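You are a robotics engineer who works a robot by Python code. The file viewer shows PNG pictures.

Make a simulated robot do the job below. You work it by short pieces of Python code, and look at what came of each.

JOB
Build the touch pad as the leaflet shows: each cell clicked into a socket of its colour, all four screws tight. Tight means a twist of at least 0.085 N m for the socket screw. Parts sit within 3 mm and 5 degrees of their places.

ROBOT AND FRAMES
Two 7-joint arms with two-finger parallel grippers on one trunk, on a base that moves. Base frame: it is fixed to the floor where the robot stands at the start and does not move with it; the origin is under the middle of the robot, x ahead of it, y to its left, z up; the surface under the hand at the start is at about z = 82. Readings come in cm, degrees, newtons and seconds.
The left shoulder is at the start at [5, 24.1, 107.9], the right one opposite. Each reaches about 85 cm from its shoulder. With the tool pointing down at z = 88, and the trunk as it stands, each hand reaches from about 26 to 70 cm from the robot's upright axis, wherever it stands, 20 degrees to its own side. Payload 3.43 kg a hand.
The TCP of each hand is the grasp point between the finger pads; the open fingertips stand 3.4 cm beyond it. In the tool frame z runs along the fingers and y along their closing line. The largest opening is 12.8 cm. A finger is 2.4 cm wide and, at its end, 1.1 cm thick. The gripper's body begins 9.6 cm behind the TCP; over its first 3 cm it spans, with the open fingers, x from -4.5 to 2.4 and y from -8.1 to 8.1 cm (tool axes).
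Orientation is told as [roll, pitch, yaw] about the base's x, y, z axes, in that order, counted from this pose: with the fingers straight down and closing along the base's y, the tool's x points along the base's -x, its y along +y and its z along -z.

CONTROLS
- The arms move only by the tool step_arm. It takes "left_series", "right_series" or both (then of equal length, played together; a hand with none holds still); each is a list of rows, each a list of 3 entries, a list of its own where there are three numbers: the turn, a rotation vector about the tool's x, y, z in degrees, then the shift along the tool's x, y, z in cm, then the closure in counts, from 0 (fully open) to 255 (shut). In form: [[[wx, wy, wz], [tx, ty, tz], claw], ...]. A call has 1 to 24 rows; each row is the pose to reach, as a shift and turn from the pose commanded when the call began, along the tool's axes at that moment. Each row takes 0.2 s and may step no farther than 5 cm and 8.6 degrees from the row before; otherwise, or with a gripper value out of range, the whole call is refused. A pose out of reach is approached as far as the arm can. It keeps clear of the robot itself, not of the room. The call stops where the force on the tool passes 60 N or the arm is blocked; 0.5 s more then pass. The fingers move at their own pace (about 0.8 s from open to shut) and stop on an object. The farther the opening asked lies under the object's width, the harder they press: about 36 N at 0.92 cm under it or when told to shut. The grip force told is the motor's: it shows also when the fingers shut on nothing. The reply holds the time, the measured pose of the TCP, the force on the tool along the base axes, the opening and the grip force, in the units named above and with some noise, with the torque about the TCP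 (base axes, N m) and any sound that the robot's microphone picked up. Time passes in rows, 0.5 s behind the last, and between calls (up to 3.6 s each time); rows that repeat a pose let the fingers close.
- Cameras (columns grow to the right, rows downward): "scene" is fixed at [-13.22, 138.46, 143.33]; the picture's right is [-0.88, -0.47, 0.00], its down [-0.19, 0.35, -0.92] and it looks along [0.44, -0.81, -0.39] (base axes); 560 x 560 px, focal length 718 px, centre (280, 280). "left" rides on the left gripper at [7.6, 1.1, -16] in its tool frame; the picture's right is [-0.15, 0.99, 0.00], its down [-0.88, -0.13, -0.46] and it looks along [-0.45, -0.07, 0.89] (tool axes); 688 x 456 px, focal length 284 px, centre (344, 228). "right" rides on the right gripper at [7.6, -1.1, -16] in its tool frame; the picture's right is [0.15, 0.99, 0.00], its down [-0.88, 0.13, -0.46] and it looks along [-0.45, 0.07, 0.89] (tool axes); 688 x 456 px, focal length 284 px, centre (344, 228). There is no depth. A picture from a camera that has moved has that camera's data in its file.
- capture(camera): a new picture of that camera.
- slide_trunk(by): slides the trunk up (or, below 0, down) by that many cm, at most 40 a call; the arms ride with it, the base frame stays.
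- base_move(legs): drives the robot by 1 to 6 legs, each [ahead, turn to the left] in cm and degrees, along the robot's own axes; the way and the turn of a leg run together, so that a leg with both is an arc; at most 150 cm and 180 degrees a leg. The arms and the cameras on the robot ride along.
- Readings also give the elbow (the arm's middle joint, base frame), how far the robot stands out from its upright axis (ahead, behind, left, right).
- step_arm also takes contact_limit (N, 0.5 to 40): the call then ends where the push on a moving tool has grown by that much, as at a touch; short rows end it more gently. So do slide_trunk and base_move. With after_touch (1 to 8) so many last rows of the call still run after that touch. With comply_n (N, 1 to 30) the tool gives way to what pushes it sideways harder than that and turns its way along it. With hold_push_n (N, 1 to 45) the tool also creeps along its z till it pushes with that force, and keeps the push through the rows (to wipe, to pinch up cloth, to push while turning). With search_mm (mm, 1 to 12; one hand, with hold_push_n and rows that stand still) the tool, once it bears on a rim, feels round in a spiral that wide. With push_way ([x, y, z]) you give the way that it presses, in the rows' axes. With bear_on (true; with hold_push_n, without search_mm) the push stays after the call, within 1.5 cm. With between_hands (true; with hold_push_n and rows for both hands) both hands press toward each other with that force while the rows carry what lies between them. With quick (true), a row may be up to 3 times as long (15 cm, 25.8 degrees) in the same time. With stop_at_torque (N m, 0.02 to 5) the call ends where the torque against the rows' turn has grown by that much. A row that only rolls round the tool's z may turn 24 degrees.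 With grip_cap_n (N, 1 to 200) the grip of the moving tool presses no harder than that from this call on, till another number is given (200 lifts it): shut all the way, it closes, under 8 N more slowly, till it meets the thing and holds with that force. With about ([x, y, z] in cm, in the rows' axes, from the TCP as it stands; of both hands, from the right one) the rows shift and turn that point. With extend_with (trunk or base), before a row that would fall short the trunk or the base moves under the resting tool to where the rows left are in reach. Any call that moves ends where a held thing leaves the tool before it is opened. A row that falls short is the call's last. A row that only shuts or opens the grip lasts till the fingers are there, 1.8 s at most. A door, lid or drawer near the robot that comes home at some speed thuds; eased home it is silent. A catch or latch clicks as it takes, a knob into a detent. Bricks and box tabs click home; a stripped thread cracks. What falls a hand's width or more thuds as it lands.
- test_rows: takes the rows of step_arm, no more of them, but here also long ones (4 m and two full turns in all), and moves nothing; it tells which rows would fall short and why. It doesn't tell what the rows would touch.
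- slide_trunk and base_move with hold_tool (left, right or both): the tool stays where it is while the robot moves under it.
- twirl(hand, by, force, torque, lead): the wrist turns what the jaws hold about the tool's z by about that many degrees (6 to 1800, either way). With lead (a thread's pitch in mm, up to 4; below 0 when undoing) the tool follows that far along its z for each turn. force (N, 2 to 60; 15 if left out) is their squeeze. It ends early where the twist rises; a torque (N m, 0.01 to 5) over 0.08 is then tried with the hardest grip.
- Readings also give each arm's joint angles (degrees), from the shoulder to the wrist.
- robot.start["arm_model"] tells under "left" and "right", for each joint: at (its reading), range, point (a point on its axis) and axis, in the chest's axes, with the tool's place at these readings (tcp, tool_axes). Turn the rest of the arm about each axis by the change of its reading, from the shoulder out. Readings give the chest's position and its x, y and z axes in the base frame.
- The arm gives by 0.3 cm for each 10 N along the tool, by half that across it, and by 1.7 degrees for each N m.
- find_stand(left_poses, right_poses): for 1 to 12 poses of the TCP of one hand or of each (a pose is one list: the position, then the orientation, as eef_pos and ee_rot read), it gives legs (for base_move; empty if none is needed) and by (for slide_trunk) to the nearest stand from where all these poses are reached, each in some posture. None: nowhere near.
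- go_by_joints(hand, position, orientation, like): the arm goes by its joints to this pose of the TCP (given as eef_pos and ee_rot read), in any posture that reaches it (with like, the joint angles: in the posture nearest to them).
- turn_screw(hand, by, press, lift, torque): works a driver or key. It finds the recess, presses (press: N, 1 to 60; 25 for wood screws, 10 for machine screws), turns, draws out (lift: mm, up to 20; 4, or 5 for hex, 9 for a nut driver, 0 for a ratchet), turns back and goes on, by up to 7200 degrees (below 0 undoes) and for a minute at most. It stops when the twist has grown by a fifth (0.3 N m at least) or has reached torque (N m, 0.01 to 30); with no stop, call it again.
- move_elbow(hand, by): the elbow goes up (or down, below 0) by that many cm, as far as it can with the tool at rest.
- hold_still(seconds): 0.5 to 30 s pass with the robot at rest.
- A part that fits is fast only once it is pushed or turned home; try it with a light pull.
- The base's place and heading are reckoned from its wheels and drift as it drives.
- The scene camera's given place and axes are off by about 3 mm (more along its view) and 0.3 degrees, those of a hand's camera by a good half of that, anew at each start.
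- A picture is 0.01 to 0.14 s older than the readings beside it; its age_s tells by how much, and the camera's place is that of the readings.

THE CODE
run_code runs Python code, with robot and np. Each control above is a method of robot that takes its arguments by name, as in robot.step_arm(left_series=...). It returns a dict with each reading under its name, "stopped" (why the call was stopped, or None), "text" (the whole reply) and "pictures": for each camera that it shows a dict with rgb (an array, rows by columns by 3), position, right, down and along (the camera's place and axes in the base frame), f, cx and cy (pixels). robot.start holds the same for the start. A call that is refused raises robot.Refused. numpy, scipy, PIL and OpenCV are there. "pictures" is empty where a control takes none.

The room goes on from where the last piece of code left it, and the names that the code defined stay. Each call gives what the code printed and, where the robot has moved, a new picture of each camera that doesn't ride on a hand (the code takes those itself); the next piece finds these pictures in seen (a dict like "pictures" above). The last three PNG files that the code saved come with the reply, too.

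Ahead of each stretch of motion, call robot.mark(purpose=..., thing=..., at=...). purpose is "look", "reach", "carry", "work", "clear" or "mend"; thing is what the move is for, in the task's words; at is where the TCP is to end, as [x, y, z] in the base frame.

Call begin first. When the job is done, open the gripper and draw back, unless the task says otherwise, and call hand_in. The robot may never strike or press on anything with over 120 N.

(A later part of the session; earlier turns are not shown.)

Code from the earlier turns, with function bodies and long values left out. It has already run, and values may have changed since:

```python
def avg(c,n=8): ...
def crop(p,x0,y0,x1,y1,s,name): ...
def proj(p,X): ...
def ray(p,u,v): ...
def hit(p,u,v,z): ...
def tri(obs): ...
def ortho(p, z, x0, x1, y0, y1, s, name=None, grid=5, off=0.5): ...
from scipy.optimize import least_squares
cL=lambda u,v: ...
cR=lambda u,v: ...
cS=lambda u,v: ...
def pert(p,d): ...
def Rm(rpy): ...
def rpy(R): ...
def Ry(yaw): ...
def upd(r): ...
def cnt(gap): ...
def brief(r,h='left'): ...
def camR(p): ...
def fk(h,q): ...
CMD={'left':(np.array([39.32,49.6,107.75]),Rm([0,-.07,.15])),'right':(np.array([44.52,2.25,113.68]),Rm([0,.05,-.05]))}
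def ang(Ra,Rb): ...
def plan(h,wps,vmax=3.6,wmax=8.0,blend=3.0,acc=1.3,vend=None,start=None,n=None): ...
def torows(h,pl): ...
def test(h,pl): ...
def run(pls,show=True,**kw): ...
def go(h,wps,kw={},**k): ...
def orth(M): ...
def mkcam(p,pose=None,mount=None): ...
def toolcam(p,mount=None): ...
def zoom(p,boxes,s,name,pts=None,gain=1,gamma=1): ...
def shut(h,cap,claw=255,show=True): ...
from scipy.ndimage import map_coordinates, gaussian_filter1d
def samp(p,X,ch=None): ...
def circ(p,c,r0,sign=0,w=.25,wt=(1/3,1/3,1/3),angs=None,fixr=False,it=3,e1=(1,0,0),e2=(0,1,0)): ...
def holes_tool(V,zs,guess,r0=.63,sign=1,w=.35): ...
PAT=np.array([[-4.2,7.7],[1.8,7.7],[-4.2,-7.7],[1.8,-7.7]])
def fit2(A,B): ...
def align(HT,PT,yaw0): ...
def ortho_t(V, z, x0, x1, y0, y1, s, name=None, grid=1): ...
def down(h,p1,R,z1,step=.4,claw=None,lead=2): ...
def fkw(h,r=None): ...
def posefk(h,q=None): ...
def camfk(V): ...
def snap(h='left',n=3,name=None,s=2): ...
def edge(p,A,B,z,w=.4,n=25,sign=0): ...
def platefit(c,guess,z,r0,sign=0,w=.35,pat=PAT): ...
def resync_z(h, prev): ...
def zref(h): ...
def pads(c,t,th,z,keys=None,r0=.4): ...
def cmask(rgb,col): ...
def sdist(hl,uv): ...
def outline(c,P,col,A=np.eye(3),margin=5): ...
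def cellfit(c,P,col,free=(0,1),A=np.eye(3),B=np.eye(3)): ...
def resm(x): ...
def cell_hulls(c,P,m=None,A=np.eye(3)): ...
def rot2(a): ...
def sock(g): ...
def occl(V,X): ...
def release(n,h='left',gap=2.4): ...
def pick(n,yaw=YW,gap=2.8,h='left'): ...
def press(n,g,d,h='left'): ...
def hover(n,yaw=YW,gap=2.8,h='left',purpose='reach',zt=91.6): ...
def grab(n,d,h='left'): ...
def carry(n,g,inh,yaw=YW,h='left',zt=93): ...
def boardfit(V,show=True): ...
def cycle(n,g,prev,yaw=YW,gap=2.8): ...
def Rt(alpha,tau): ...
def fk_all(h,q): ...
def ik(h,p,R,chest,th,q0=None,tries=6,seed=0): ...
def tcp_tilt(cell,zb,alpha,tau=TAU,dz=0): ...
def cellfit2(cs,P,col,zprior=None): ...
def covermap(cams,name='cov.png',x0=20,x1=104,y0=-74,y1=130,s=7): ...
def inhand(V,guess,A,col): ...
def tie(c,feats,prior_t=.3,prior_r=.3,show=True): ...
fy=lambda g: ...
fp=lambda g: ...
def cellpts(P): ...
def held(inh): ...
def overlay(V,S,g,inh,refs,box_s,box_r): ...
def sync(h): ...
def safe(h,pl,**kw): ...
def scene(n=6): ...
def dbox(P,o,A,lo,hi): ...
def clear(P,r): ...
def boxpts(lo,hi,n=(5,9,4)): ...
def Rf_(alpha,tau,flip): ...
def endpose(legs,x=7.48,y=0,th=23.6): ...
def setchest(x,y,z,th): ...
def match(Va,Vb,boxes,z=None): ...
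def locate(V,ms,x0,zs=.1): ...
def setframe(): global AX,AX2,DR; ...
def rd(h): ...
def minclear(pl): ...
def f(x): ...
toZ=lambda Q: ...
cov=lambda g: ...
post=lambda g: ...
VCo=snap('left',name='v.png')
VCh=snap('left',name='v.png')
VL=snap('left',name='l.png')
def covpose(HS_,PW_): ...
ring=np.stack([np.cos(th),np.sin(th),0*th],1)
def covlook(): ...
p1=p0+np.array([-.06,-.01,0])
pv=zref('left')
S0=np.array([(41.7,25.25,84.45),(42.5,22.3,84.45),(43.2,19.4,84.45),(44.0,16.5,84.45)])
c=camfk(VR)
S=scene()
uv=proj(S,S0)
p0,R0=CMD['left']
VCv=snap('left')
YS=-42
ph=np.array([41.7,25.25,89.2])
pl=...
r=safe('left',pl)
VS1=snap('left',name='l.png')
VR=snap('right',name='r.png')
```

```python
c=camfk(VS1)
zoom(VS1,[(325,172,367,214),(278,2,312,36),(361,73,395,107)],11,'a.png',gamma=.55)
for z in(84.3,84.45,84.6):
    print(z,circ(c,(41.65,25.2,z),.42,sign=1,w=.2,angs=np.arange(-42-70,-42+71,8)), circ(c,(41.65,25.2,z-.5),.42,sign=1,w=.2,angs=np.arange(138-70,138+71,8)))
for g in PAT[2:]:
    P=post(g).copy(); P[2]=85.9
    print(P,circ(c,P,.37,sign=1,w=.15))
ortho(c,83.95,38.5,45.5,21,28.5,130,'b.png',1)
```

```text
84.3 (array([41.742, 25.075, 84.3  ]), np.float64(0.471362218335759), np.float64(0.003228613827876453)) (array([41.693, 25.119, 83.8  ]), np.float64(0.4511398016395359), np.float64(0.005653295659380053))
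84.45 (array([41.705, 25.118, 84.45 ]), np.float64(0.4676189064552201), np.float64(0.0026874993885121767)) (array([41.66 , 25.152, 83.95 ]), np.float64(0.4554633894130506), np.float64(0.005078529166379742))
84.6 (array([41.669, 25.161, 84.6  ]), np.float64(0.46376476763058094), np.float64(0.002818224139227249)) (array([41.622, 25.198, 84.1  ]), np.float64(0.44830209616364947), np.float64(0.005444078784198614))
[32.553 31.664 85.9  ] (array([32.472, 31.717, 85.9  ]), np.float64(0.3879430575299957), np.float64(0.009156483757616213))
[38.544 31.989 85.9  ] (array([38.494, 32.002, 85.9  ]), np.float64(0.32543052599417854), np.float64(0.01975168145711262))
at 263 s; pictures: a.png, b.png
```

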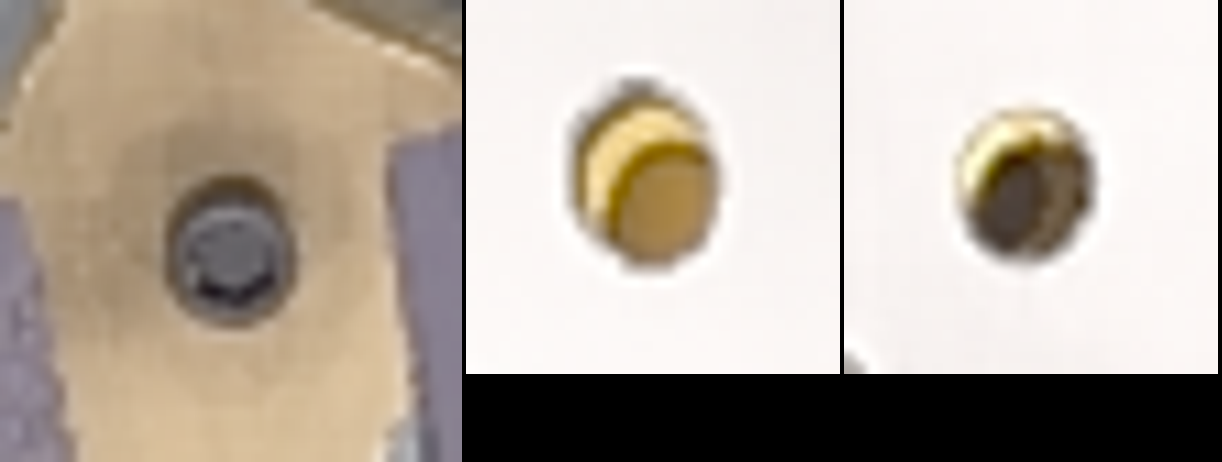

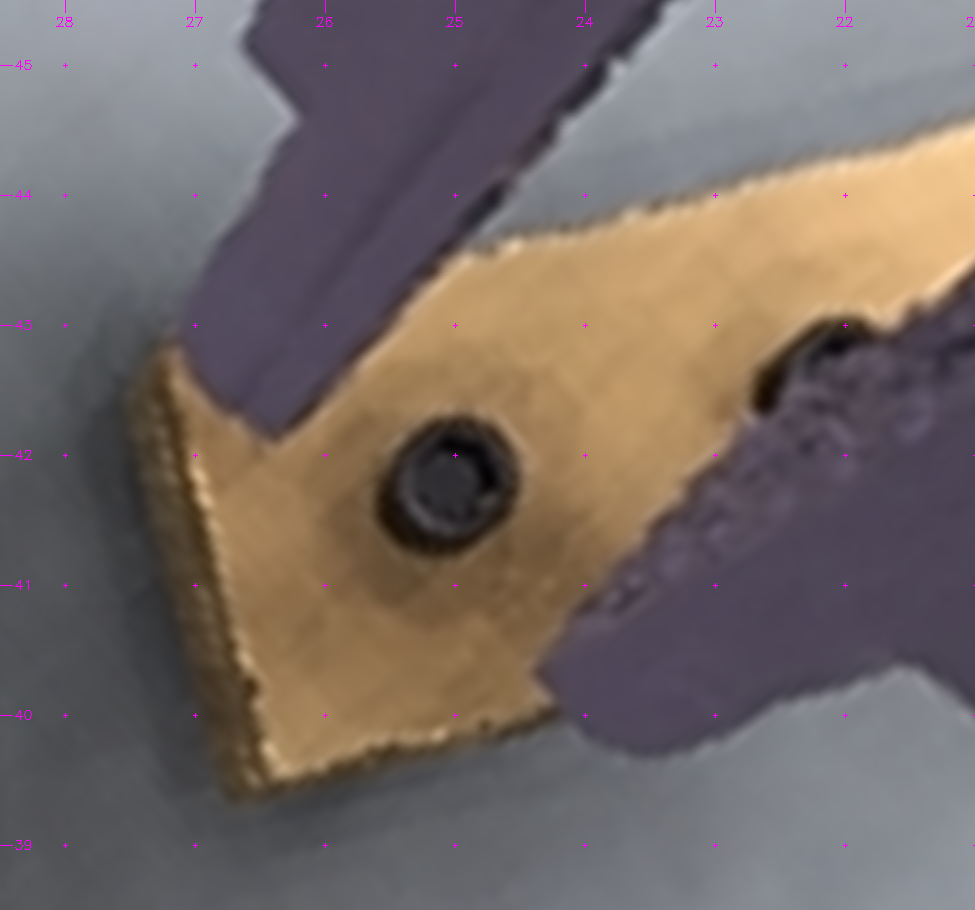

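```python
def sil(c,x,n=48):
    # silhouette points of an upright cylinder x=(cx,cy,ztop,r,h) with outward normals in the picture
    a=np.radians(np.arange(n)*360/n+3); D=np.stack([np.cos(a),np.sin(a),0*a],1)
    v=np.array([x[0],x[1]])-c['position'][:2]; far=(D[:,:2]@v)>0
    P=np.array([x[0],x[1],0])+x[3]*D; P[:,2]=np.where(far,x[2],x[2]-x[4])
    T=np.stack([-D[:,1],D[:,0],0*a],1)
    uv=proj(c,P); t=proj(c,P+.01*T)-uv; t/=np.linalg.norm(t,axis=1)[:,None]; nn=np.stack([t[:,1],-t[:,0]],1)
    s=np.sign(((proj(c,P+.01*D)-uv)*nn).sum(1)); return uv,nn*s[:,None],far
from scipy.ndimage import map_coordinates
def edges(c,uv,nn,w=2.5):
    g=c['rgb'].astype(float).mean(2); ss=np.linspace(-w,w,41)
    Q=uv[:,None,:]+ss[None,:,None]*nn[:,None,:]
    I=map_coordinates(g,[Q[...,1]-.5,Q[...,0]-.5],order=3,mode='nearest')
    G=gaussian_filter1d(I,2,axis=1,order=1,mode='nearest'); j=G.argmax(1); out=[]
    for i in range(len(uv)):
        a=max(0,j[i]-7);b=min(41,j[i]+8); ww=np.clip(G[i,a:b]-.5*G[i,j[i]],0,None)+1e-9; out.append((ww*ss[a:b]).sum()/ww.sum())
    return uv+np.array(out)[:,None]*nn,G.max(1)
def headfit(cs,x0,free=(0,1,2,3,4),it=5):
    x=np.array(x0,float); free=list(free)
    for k in range(it):
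        E=[]
        for c in cs:
            uv,nn,far=sil(c,x); e,g=edges(c,uv,nn,3.0 if k<2 else 1.6); E.append((e,g>.4*np.median(g)))
        def f(y):
            xx=x.copy(); xx[free]=y; o=[]
            for c,(e,ok) in zip(cs,E):
                uv,nn,far=sil(c,xx); o.append((((e-uv)*nn).sum(1))[ok])
            return np.concatenate(o)
        s=least_squares(f,x[free],loss='cauchy',f_scale=.2,diff_step=1e-5); x[free]=s.x
    return x,np.median(np.abs(s.fun))
for cs in ([VS1,VL],[VS1,VCo],[VS1,VL,VCo]):
    print(headfit([camfk(V) for V in cs],[41.7,25.13,84.5,.47,.6]))
xh,_=headfit([camfk(V) for V in [VS1,VL,VCo]],[41.7,25.13,84.5,.47,.6])
SC=[xh[:2]]
for i in(1,2):
    x,res=headfit([camfk(V) for V in [VL,VCo]],[*S0[i,:2],*xh[2:]],free=(0,1)); print(x,res); SC.append(x[:2])
print(np.diff(np.array(SC),axis=0),np.linalg.norm(np.diff(np.array(SC),axis=0),axis=1))
```

```text
(array([41.71 , 25.114, 84.42 ,  0.471,  0.613]), np.float64(0.213064537612902))
(array([41.705, 25.124, 84.439,  0.472,  0.604]), np.float64(0.15628225014182545))
(array([41.705, 25.194, 84.43 ,  0.467,  0.577]), np.float64(0.3023474223701897))
[42.451 22.309 84.43   0.467  0.577] 0.179997437411523
[43.184 19.402 84.43   0.467  0.577] 0.18217438239669806
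[[ 0.746 -2.885]
 [ 0.733 -2.908]] [2.979 2.999]
at 263 s; pictures: none, as the robot has not moved
```

```python
p0,R0=CMD['left']
p1=p0+np.array([.03,-.02,-.7])
pv=zref('left')
pl=down('left',p1,R0,87.5,step=.3,lead=2,claw=cnt(1.9))
r=run({'left':pl},contact_limit=3)
if r['stopped']: resync_z('left',pv)
VS2=snap('left'); print(VS2['fk'][0],rpy(VS2['fk'][1]))
def headtool(V,x0,free=(0,1)):
    # head in the tool frame (tool z flipped to point up)
    c=toolcam(V); Fm=np.diag([1.,-1,-1]); q=dict(c)
    for k in('position','right','down','along'): q[k]=Fm@c[k]
    return headfit([q],x0,free=free),q
x,res=headfit([camfk(VS2)],[41.7,25.12,84.43,.47,.6],free=(0,1)); print(x,res,'tool',VS2['fk'][1].T@(x[:3]-VS2['fk'][0]))
zoom(VS2,[(315,170,380,235)],14,'a.png',gamma=.5)
VR=snap('right'); zoom(VR,[(262,132,342,212)],12,'b.png',gamma=.6)
```

```text
stop: None | t 264.7 | pos [41.44, 25.56, 87.57] rot [0.0, -0.1, -41.4] F [0.1, 0.0, 1.1] T [0.03, 0.0, 0.0] gap 1.87 grip 0.0 q [71.7, 40.8, -74.3, 106.6, 77.8, -97.1, 8.5]
    left joints allow a turn about the tool's z of : [180.0, -170.0]
    stops so far : 1
   meas-cmd [ 0.089 -0.021  0.07 ] [-0.067 -0.074  0.121]
[41.687 25.291 87.364] [ -0.078  -0.058 -41.901]
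[41.67  25.101 84.43   0.47   0.6  ] 0.12325676978960337 tool [-0.112 -0.149  2.934]
at 265 s; pictures: scene, a.png, b.png
```

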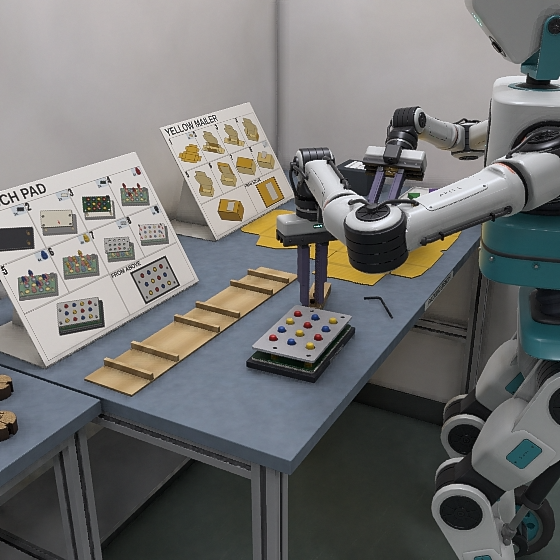

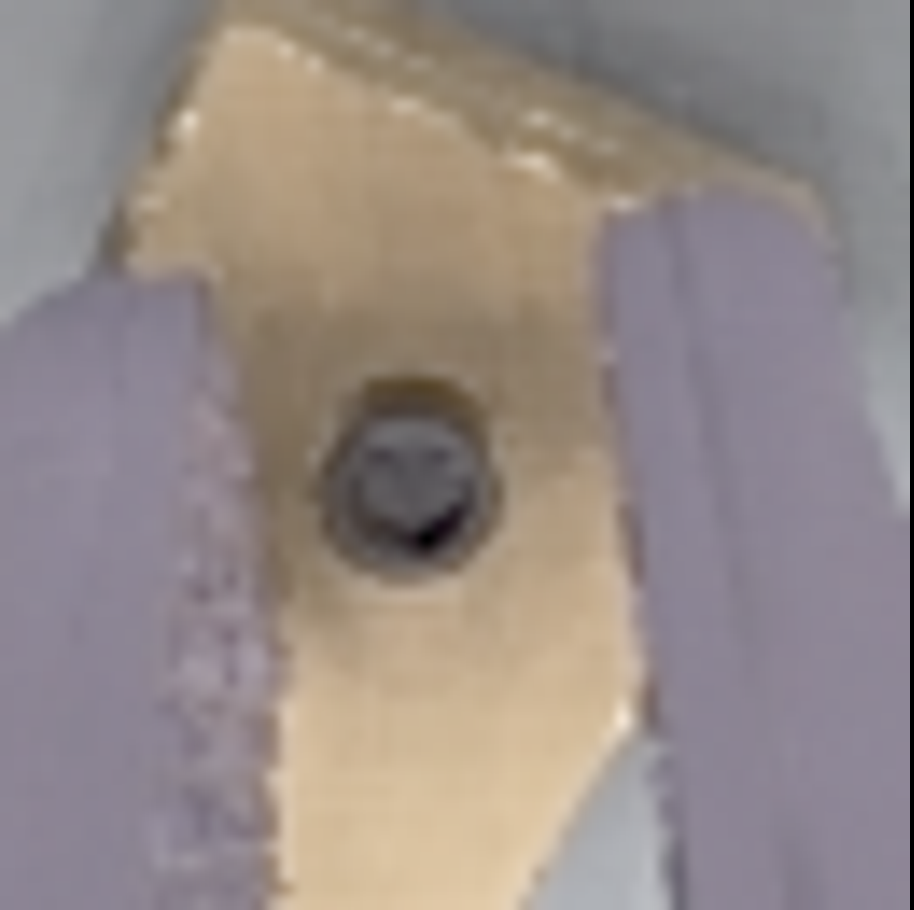

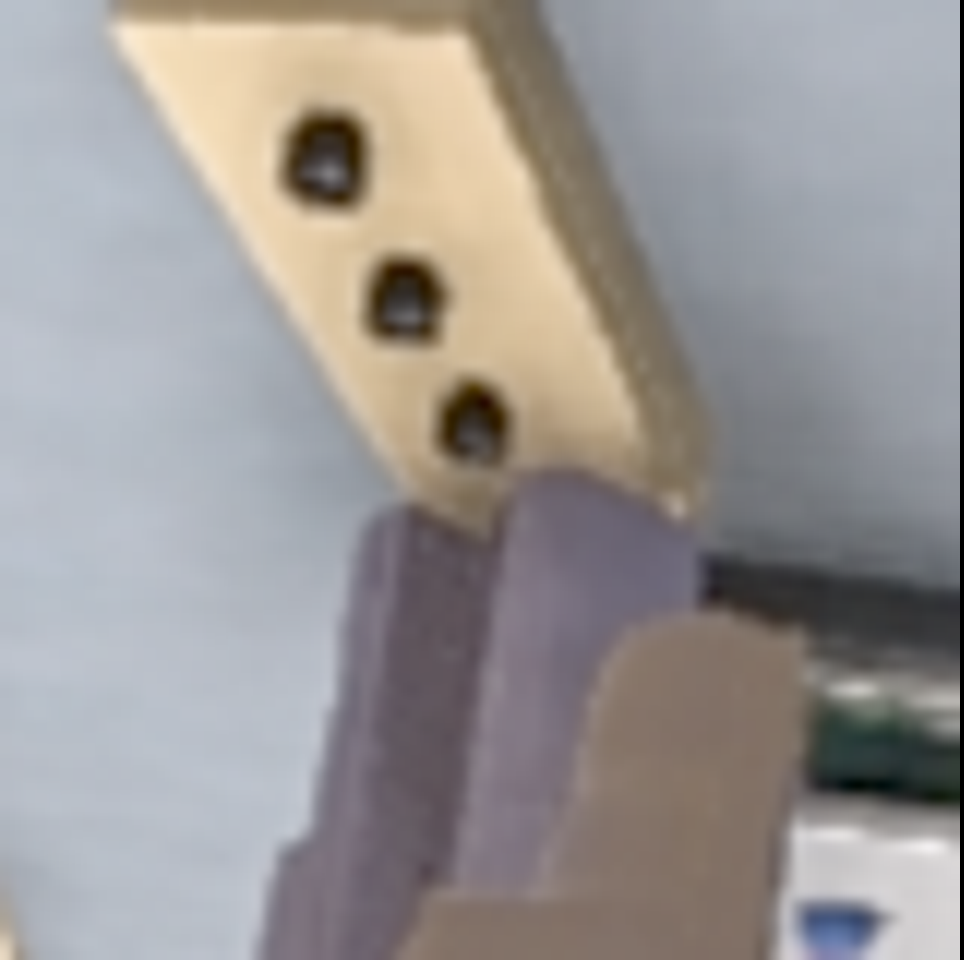

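```python
p0,R0=CMD['left']
p1=p0+np.array([-.01,-.16,0])
r=run({'left':[(p1,R0,cnt(1.5)),(p1,R0,cnt(1.5))]})
VS3=snap('left'); print(VS3['fk'][0],rpy(VS3['fk'][1]))
x,res=headfit([camfk(VS3)],[41.7,25.12,84.43,.47,.6],free=(0,1)); e=VS3['fk'][1].T@(x[:3]-VS3['fk'][0]); print(x,res,'tool',e)
zoom(VS3,[(315,170,380,235)],14,'a.png',gamma=.5)
if np.abs(e[:2]).max()<.09:
    r=shut('left',25)
    VS4=snap('left'); zoom(VS4,[(315,170,380,235)],14,'b.png',gamma=.5)
```

```text
stop: None | t 265.8 | pos [41.46, 25.48, 87.55] rot [0.0, -0.1, -41.4] F [-0.2, -0.4, 0.4] T [-0.02, 0.01, 0.01] gap 1.59 grip 0.0 q [71.8, 40.5, -74.3, 106.5, 77.8, -97.1, 8.8]
    left joints allow a turn about the tool's z of : [180.0, -170.0]
    stops so far : 1
   meas-cmd [0.118 0.059 0.05 ] [-0.067 -0.074  0.121]
[41.781 25.099 87.432] [ -0.06   -0.169 -41.789]
[41.744 25.069 84.43   0.47   0.6  ] 0.11415414620318015 tool [ 0.016 -0.044  3.002]
stop: None | t 266.8 | pos [41.34, 25.38, 87.55] rot [0.0, -0.1, -41.4] F [-0.4, 1.0, -0.4] T [0.04, 0.0, 0.03] gap 0.84 grip 25.2 q [71.7, 40.6, -74.3, 106.7, 77.8, -97.2, 8.9]
    left_mean force : [-0.19, 0.06, 0.08]
    right_mean force : [0.04, -0.01, -0.01]
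    left joints allow a turn about the tool's z of : [180.0, -170.0]
    stops so far : 1
   meas-cmd [-0.003 -0.04   0.05 ] [-0.067 -0.074  0.121]
at 267 s; pictures: scene, a.png, b.png
```

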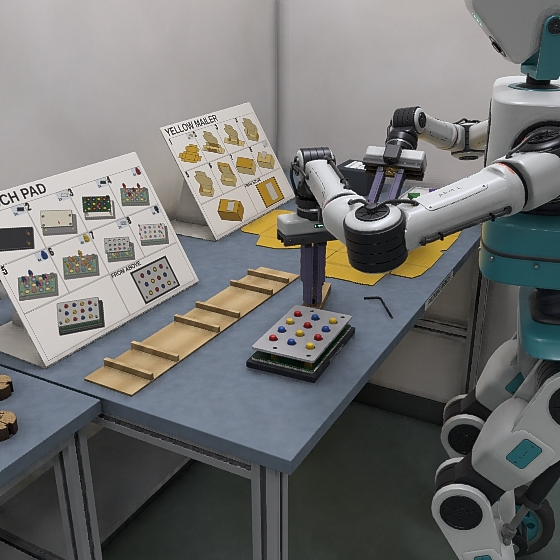

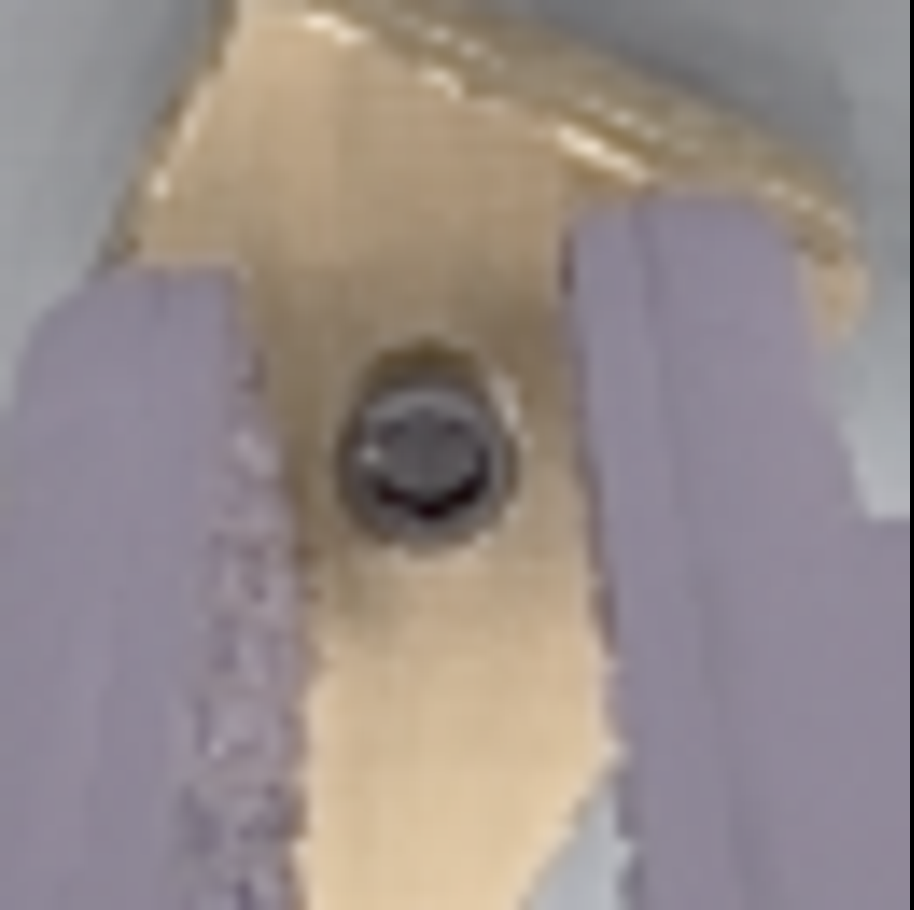

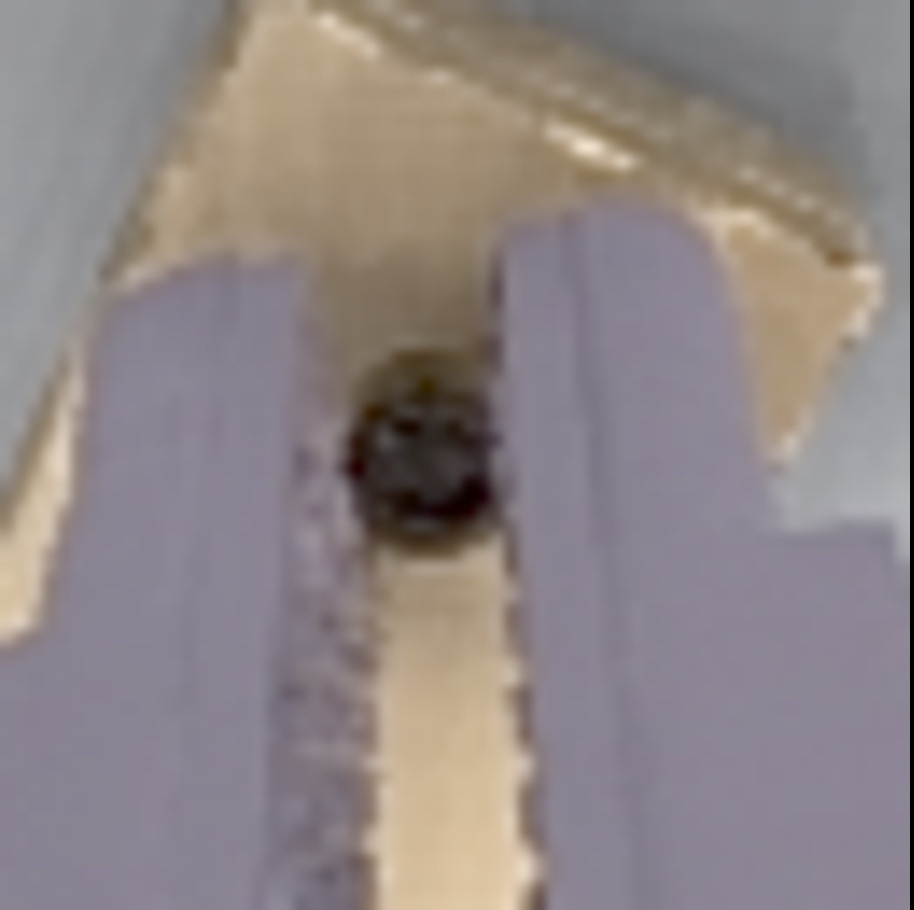

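```python
p0,R0=CMD['left']
T=post(PAT[3]); print(T)
robot.mark(purpose='carry',thing='socket screw',at=[float(T[0]),float(T[1]),90.2])
pl=[(p0+np.array([0,0,d]),R0,255) for d in(.25,.7,1.3,2.0)]
pl+=plan('left',[((p0[0],p0[1],92.4),R0,255),((T[0],T[1],92.4),R0,255),((T[0],T[1],91.7),R0,255)],vmax=2.0,blend=1.6,acc=1.0,vend=.4,start=(pl[-1][0],R0))
print(len(pl))
r=safe('left',pl)
VT1=snap('left',name='l.png'); print(VT1['fk'][0],rpy(VT1['fk'][1]))
zoom(VT1,[(315,155,380,220)],14,'a.png',gamma=.6)
VR=snap('right'); zoom(VR,[(300,180,380,260)],12,'b.png',gamma=.6)
S=scene(); zoom(S,[(285,275,345,335)],16,'c.png',gamma=.7)
```

```text
[38.544 31.989 85.38 ]
13
stop: None | t 269.9 | pos [38.26, 32.4, 91.66] rot [0.0, -0.1, -41.4] F [0.0, -0.7, -0.5] T [0.02, 0.02, -0.02] gap 0.84 grip 25.1 q [74.4, 53.9, -70.1, 112.3, 84.2, -99.9, 1.8]
    left joints allow a turn about the tool's z of : [170.0, -170.0]
    stops so far : 1
   meas-cmd [ 0.152  0.087 -0.04 ] [-0.067 -0.074  0.121]
[38.585 32.116 91.658] [ -0.019  -0.142 -41.762]
at 270 s; pictures: scene, a.png, b.png, c.png
```

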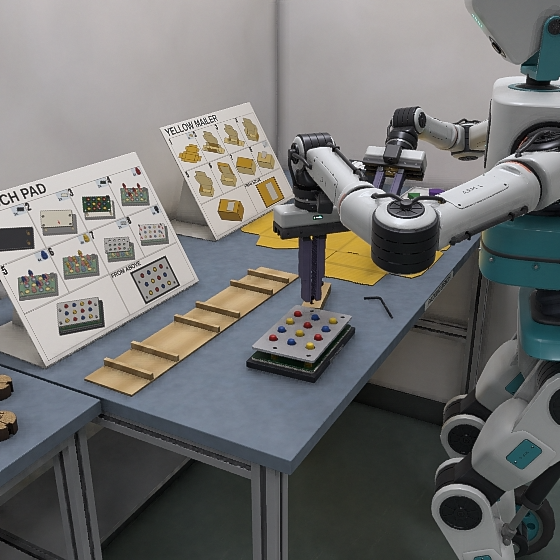

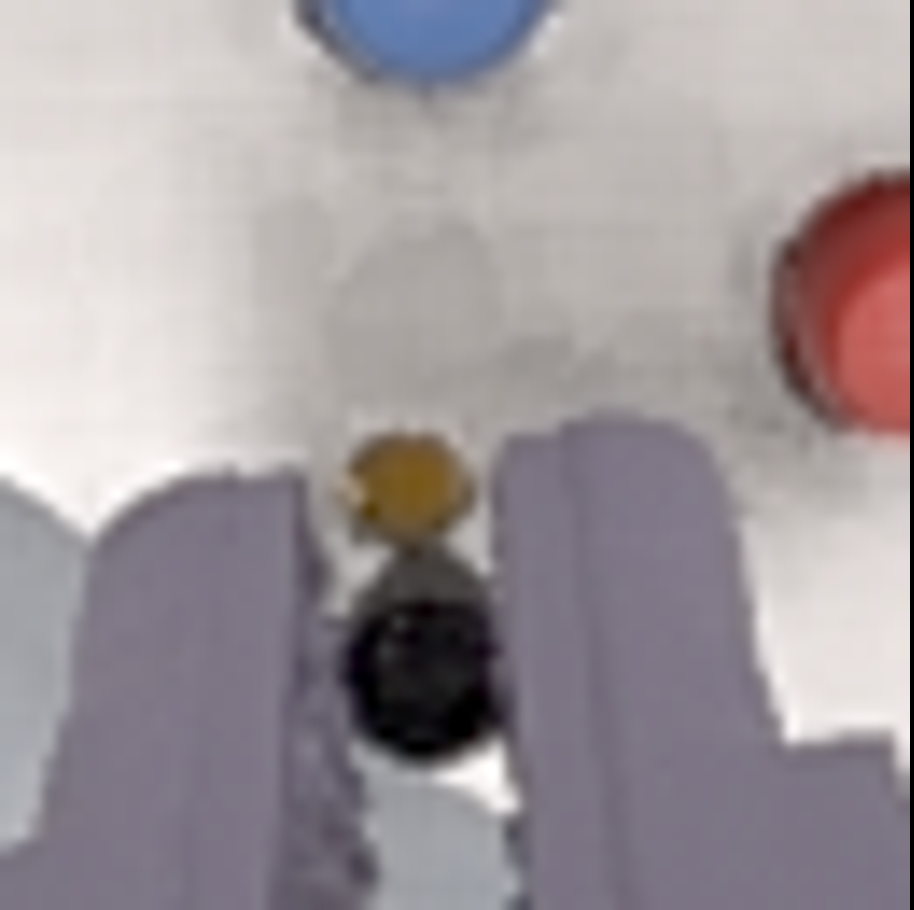

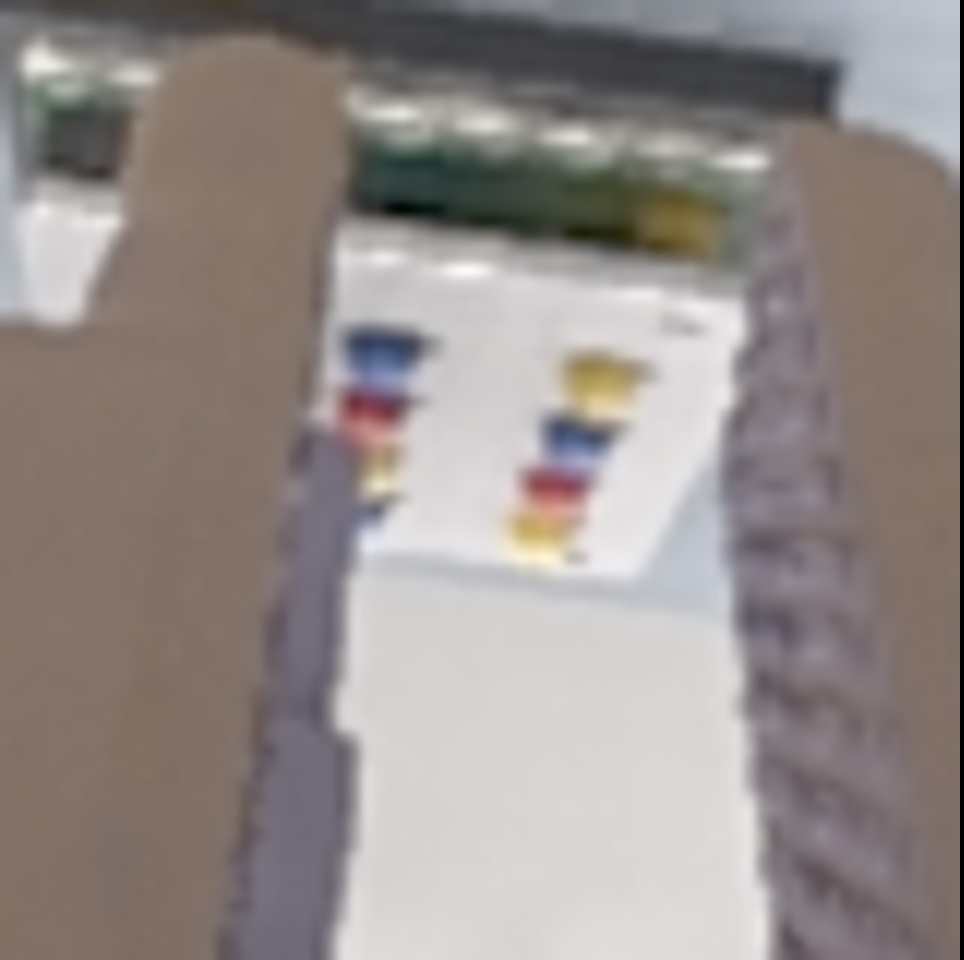

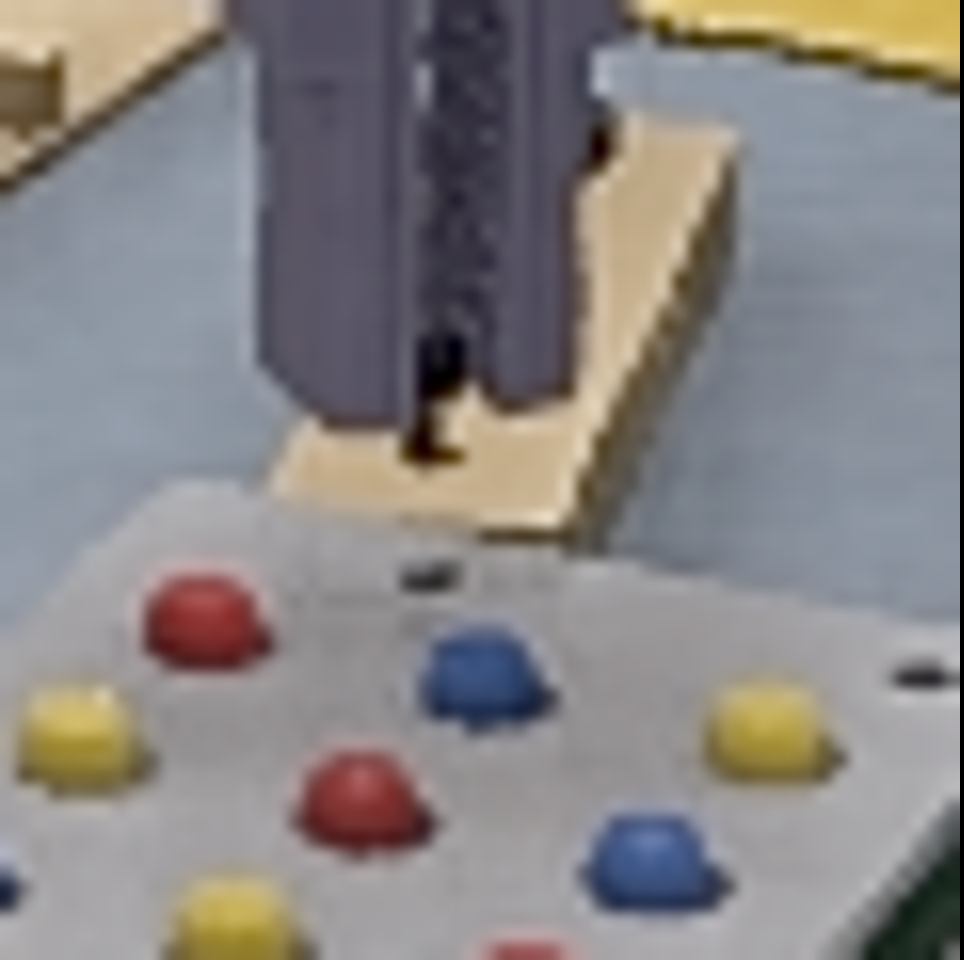

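```python
c=camfk(VT1); t,R=VT1['fk']
ZC=85.93
for i,g in enumerate(PAT):
    P=post(g).copy(); P[2]=ZC; uv=proj(c,P)
    if 8<uv[0]<680 and 8<uv[1]<300:
        o=circ(c,P,.37,sign=1,w=.2); print(i,P,o,'tool',R.T@(o[0]-t))
ct=toolcam(VT1)
for z in (3.0,3.6,4.2,4.6,5.0): print(z,(proj(ct,[[0,0,z],[.25,0,z],[.5,0,z],[-.5,0,z]])-[315,155])*14)
pts=list(proj(ct,np.array([0,0,3.0])+.5*ring))+list(proj(ct,np.array([0,0,3.6])+.5*ring))+list(proj(ct,np.array([0,0,4.6])+.25*ring))
zoom(VT1,[(328,178,362,214)],26,'a.png',gamma=.45,pts=np.array(pts))
zoom(VT1,[(328,178,362,214)],26,'b.png',gamma=.4)
S=scene(); 
pts=proj(S,[t+R@np.array([0,0,z]) for z in (3.0,3.6,4.6)]); zoom(S,[(298,288,326,316)],32,'c.png',gamma=.7,pts=pts)
```

```text
2 [32.553 31.664 85.93 ] (array([32.442, 31.739, 85.93 ]), np.float64(0.38917242249972056), np.float64(0.014887171367546193)) tool [ 4.345 -4.37   5.718]
3 [38.544 31.989 85.93 ] (array([38.449, 32.071, 85.93 ]), np.float64(0.3752838399793672), np.float64(0.017716907410962657)) tool [ 0.086 -0.122  5.727]
3.0 [[433.955 683.268]
 [426.87  638.433]
 [419.706 593.099]
 [447.894 771.476]]
3.6 [[433.246 640.238]
 [426.339 596.317]
 [419.356 551.921]
 [446.842 726.684]]
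4.2 [[432.572 599.342]
 [425.833 556.302]
 [419.023 512.807]
 [445.841 684.089]]
4.6 [[432.142 573.187]
 [425.51  530.715]
 [418.811 487.802]
 [445.201 656.835]]
5.0 [[431.724 547.868]
 [425.198 505.951]
 [418.605 463.605]
 [444.582 630.445]]
at 270 s; pictures: a.png, b.png, c.png
```

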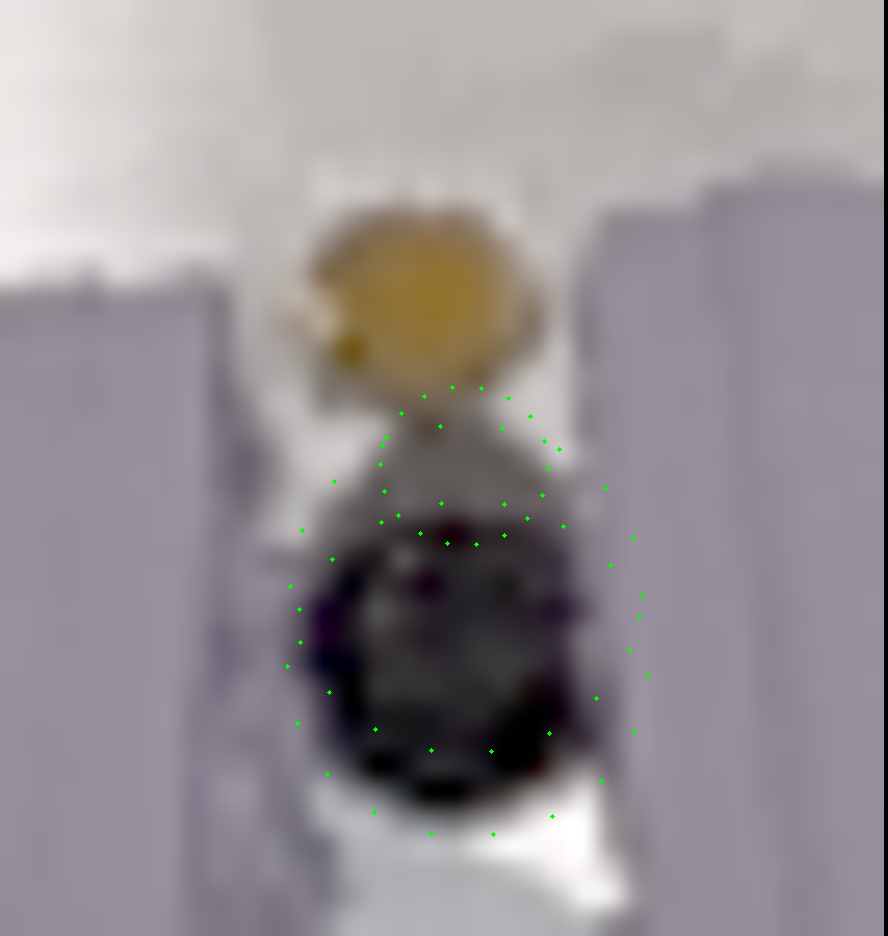

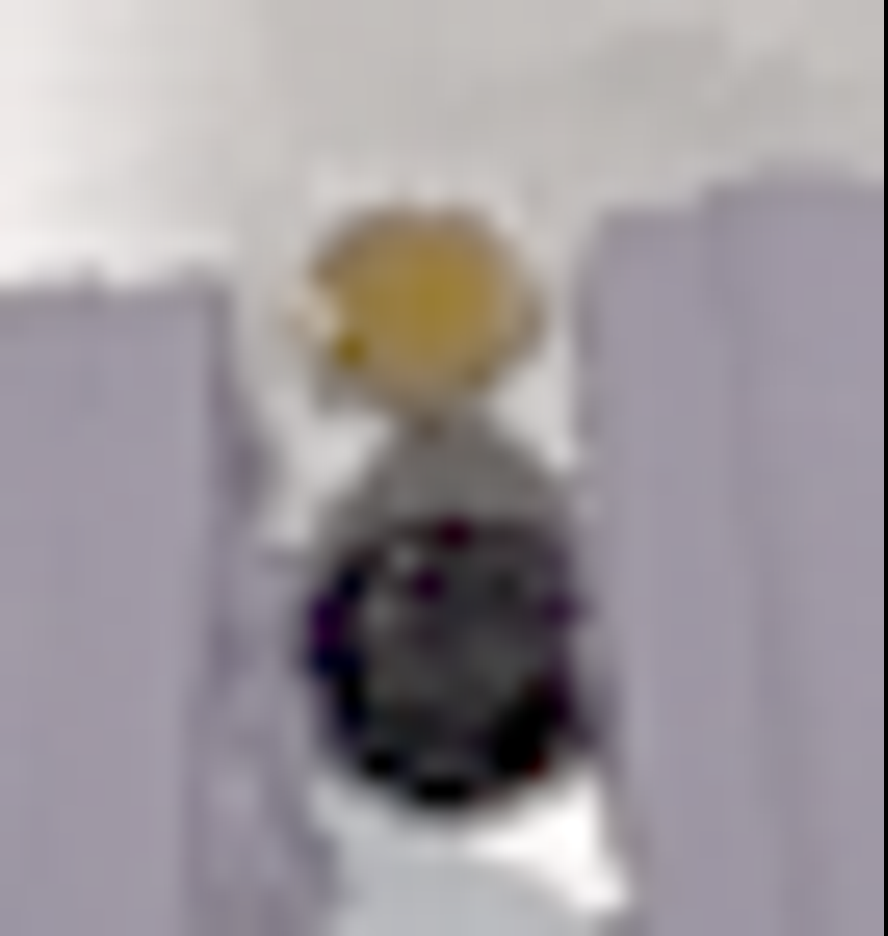

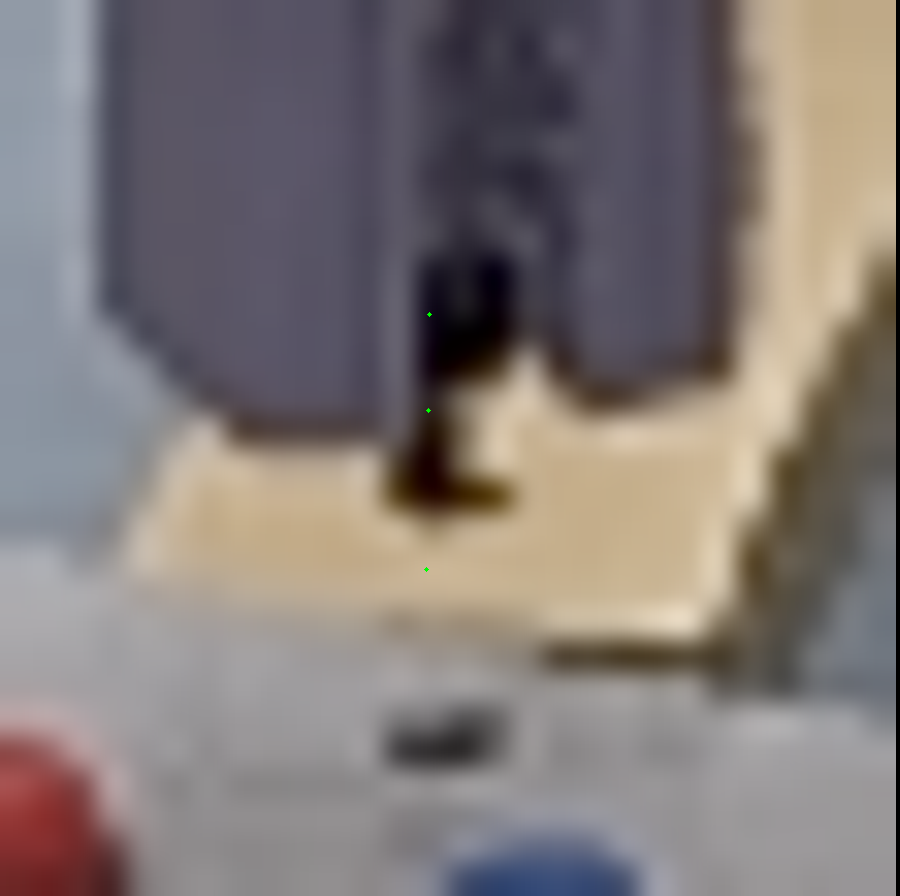

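```python
p0,R0=CMD['left']
p1=p0+np.array([-.03,.0,-.8])
pv=zref('left')
pl=down('left',p1,R0,89.55,step=.15,lead=2)
r=run({'left':pl},contact_limit=3)
if r['stopped']: resync_z('left',pv)
def holelook(name='a.png'):
    V=snap('left',name='l.png'); c=camfk(V); t,R=V['fk']; print('fk',t,rpy(R),'cmd',CMD['left'][0])
    for i,g in enumerate(PAT):
        P=post(g).copy(); P[2]=ZC; uv=proj(c,P)
        if 8<uv[0]<680 and 8<uv[1]<260 and np.linalg.norm(P[:2]-t[:2])>2:
            o=circ(c,P,.37,sign=1,w=.2); print(i,P,o)
    zoom(V,[(320,172,372,224)],18,name,gamma=.45)
    return V
VT2=holelook()
S=scene(); zoom(S,[(285,275,345,335)],16,'c.png',gamma=.7)
```

```text
stop: stopped in row 12 (left hand): the force on the tool changed by as much as was asked; the commanded pose now lies on the row's line, as far along as the tool got | t 272.8 | pos [38.2, 32.32, 89.75] rot [0.0, -0.1, -41.4] F [-0.1, 0.3, -0.3] T [0.04, -0.02, -0.02] gap 0.84 grip 25.1 q [72.3, 53.9, -71.0, 112.4, 82.0, -97.9, 1.7]
    left joints allow a turn about the tool's z of : [170.0, -170.0]
    stops so far : 1
    stopped in row 12 (left hand) : the force on the tool changed by as much as was asked; the commanded pose now lies on the row's line, as far along as the tool got
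   meas-cmd [0.122 0.007 0.2  ] [-0.067 -0.074  0.121]
fk [38.586 32.009 89.829] [  0.101  -0.164 -41.768] cmd [38.514 31.989 89.871]
2 [32.553 31.664 85.93 ] (array([32.511, 31.71 , 85.93 ]), np.float64(0.38248384153852444), np.float64(0.007737144623880032))
at 273 s; pictures: scene, l.png, a.png, c.png
```

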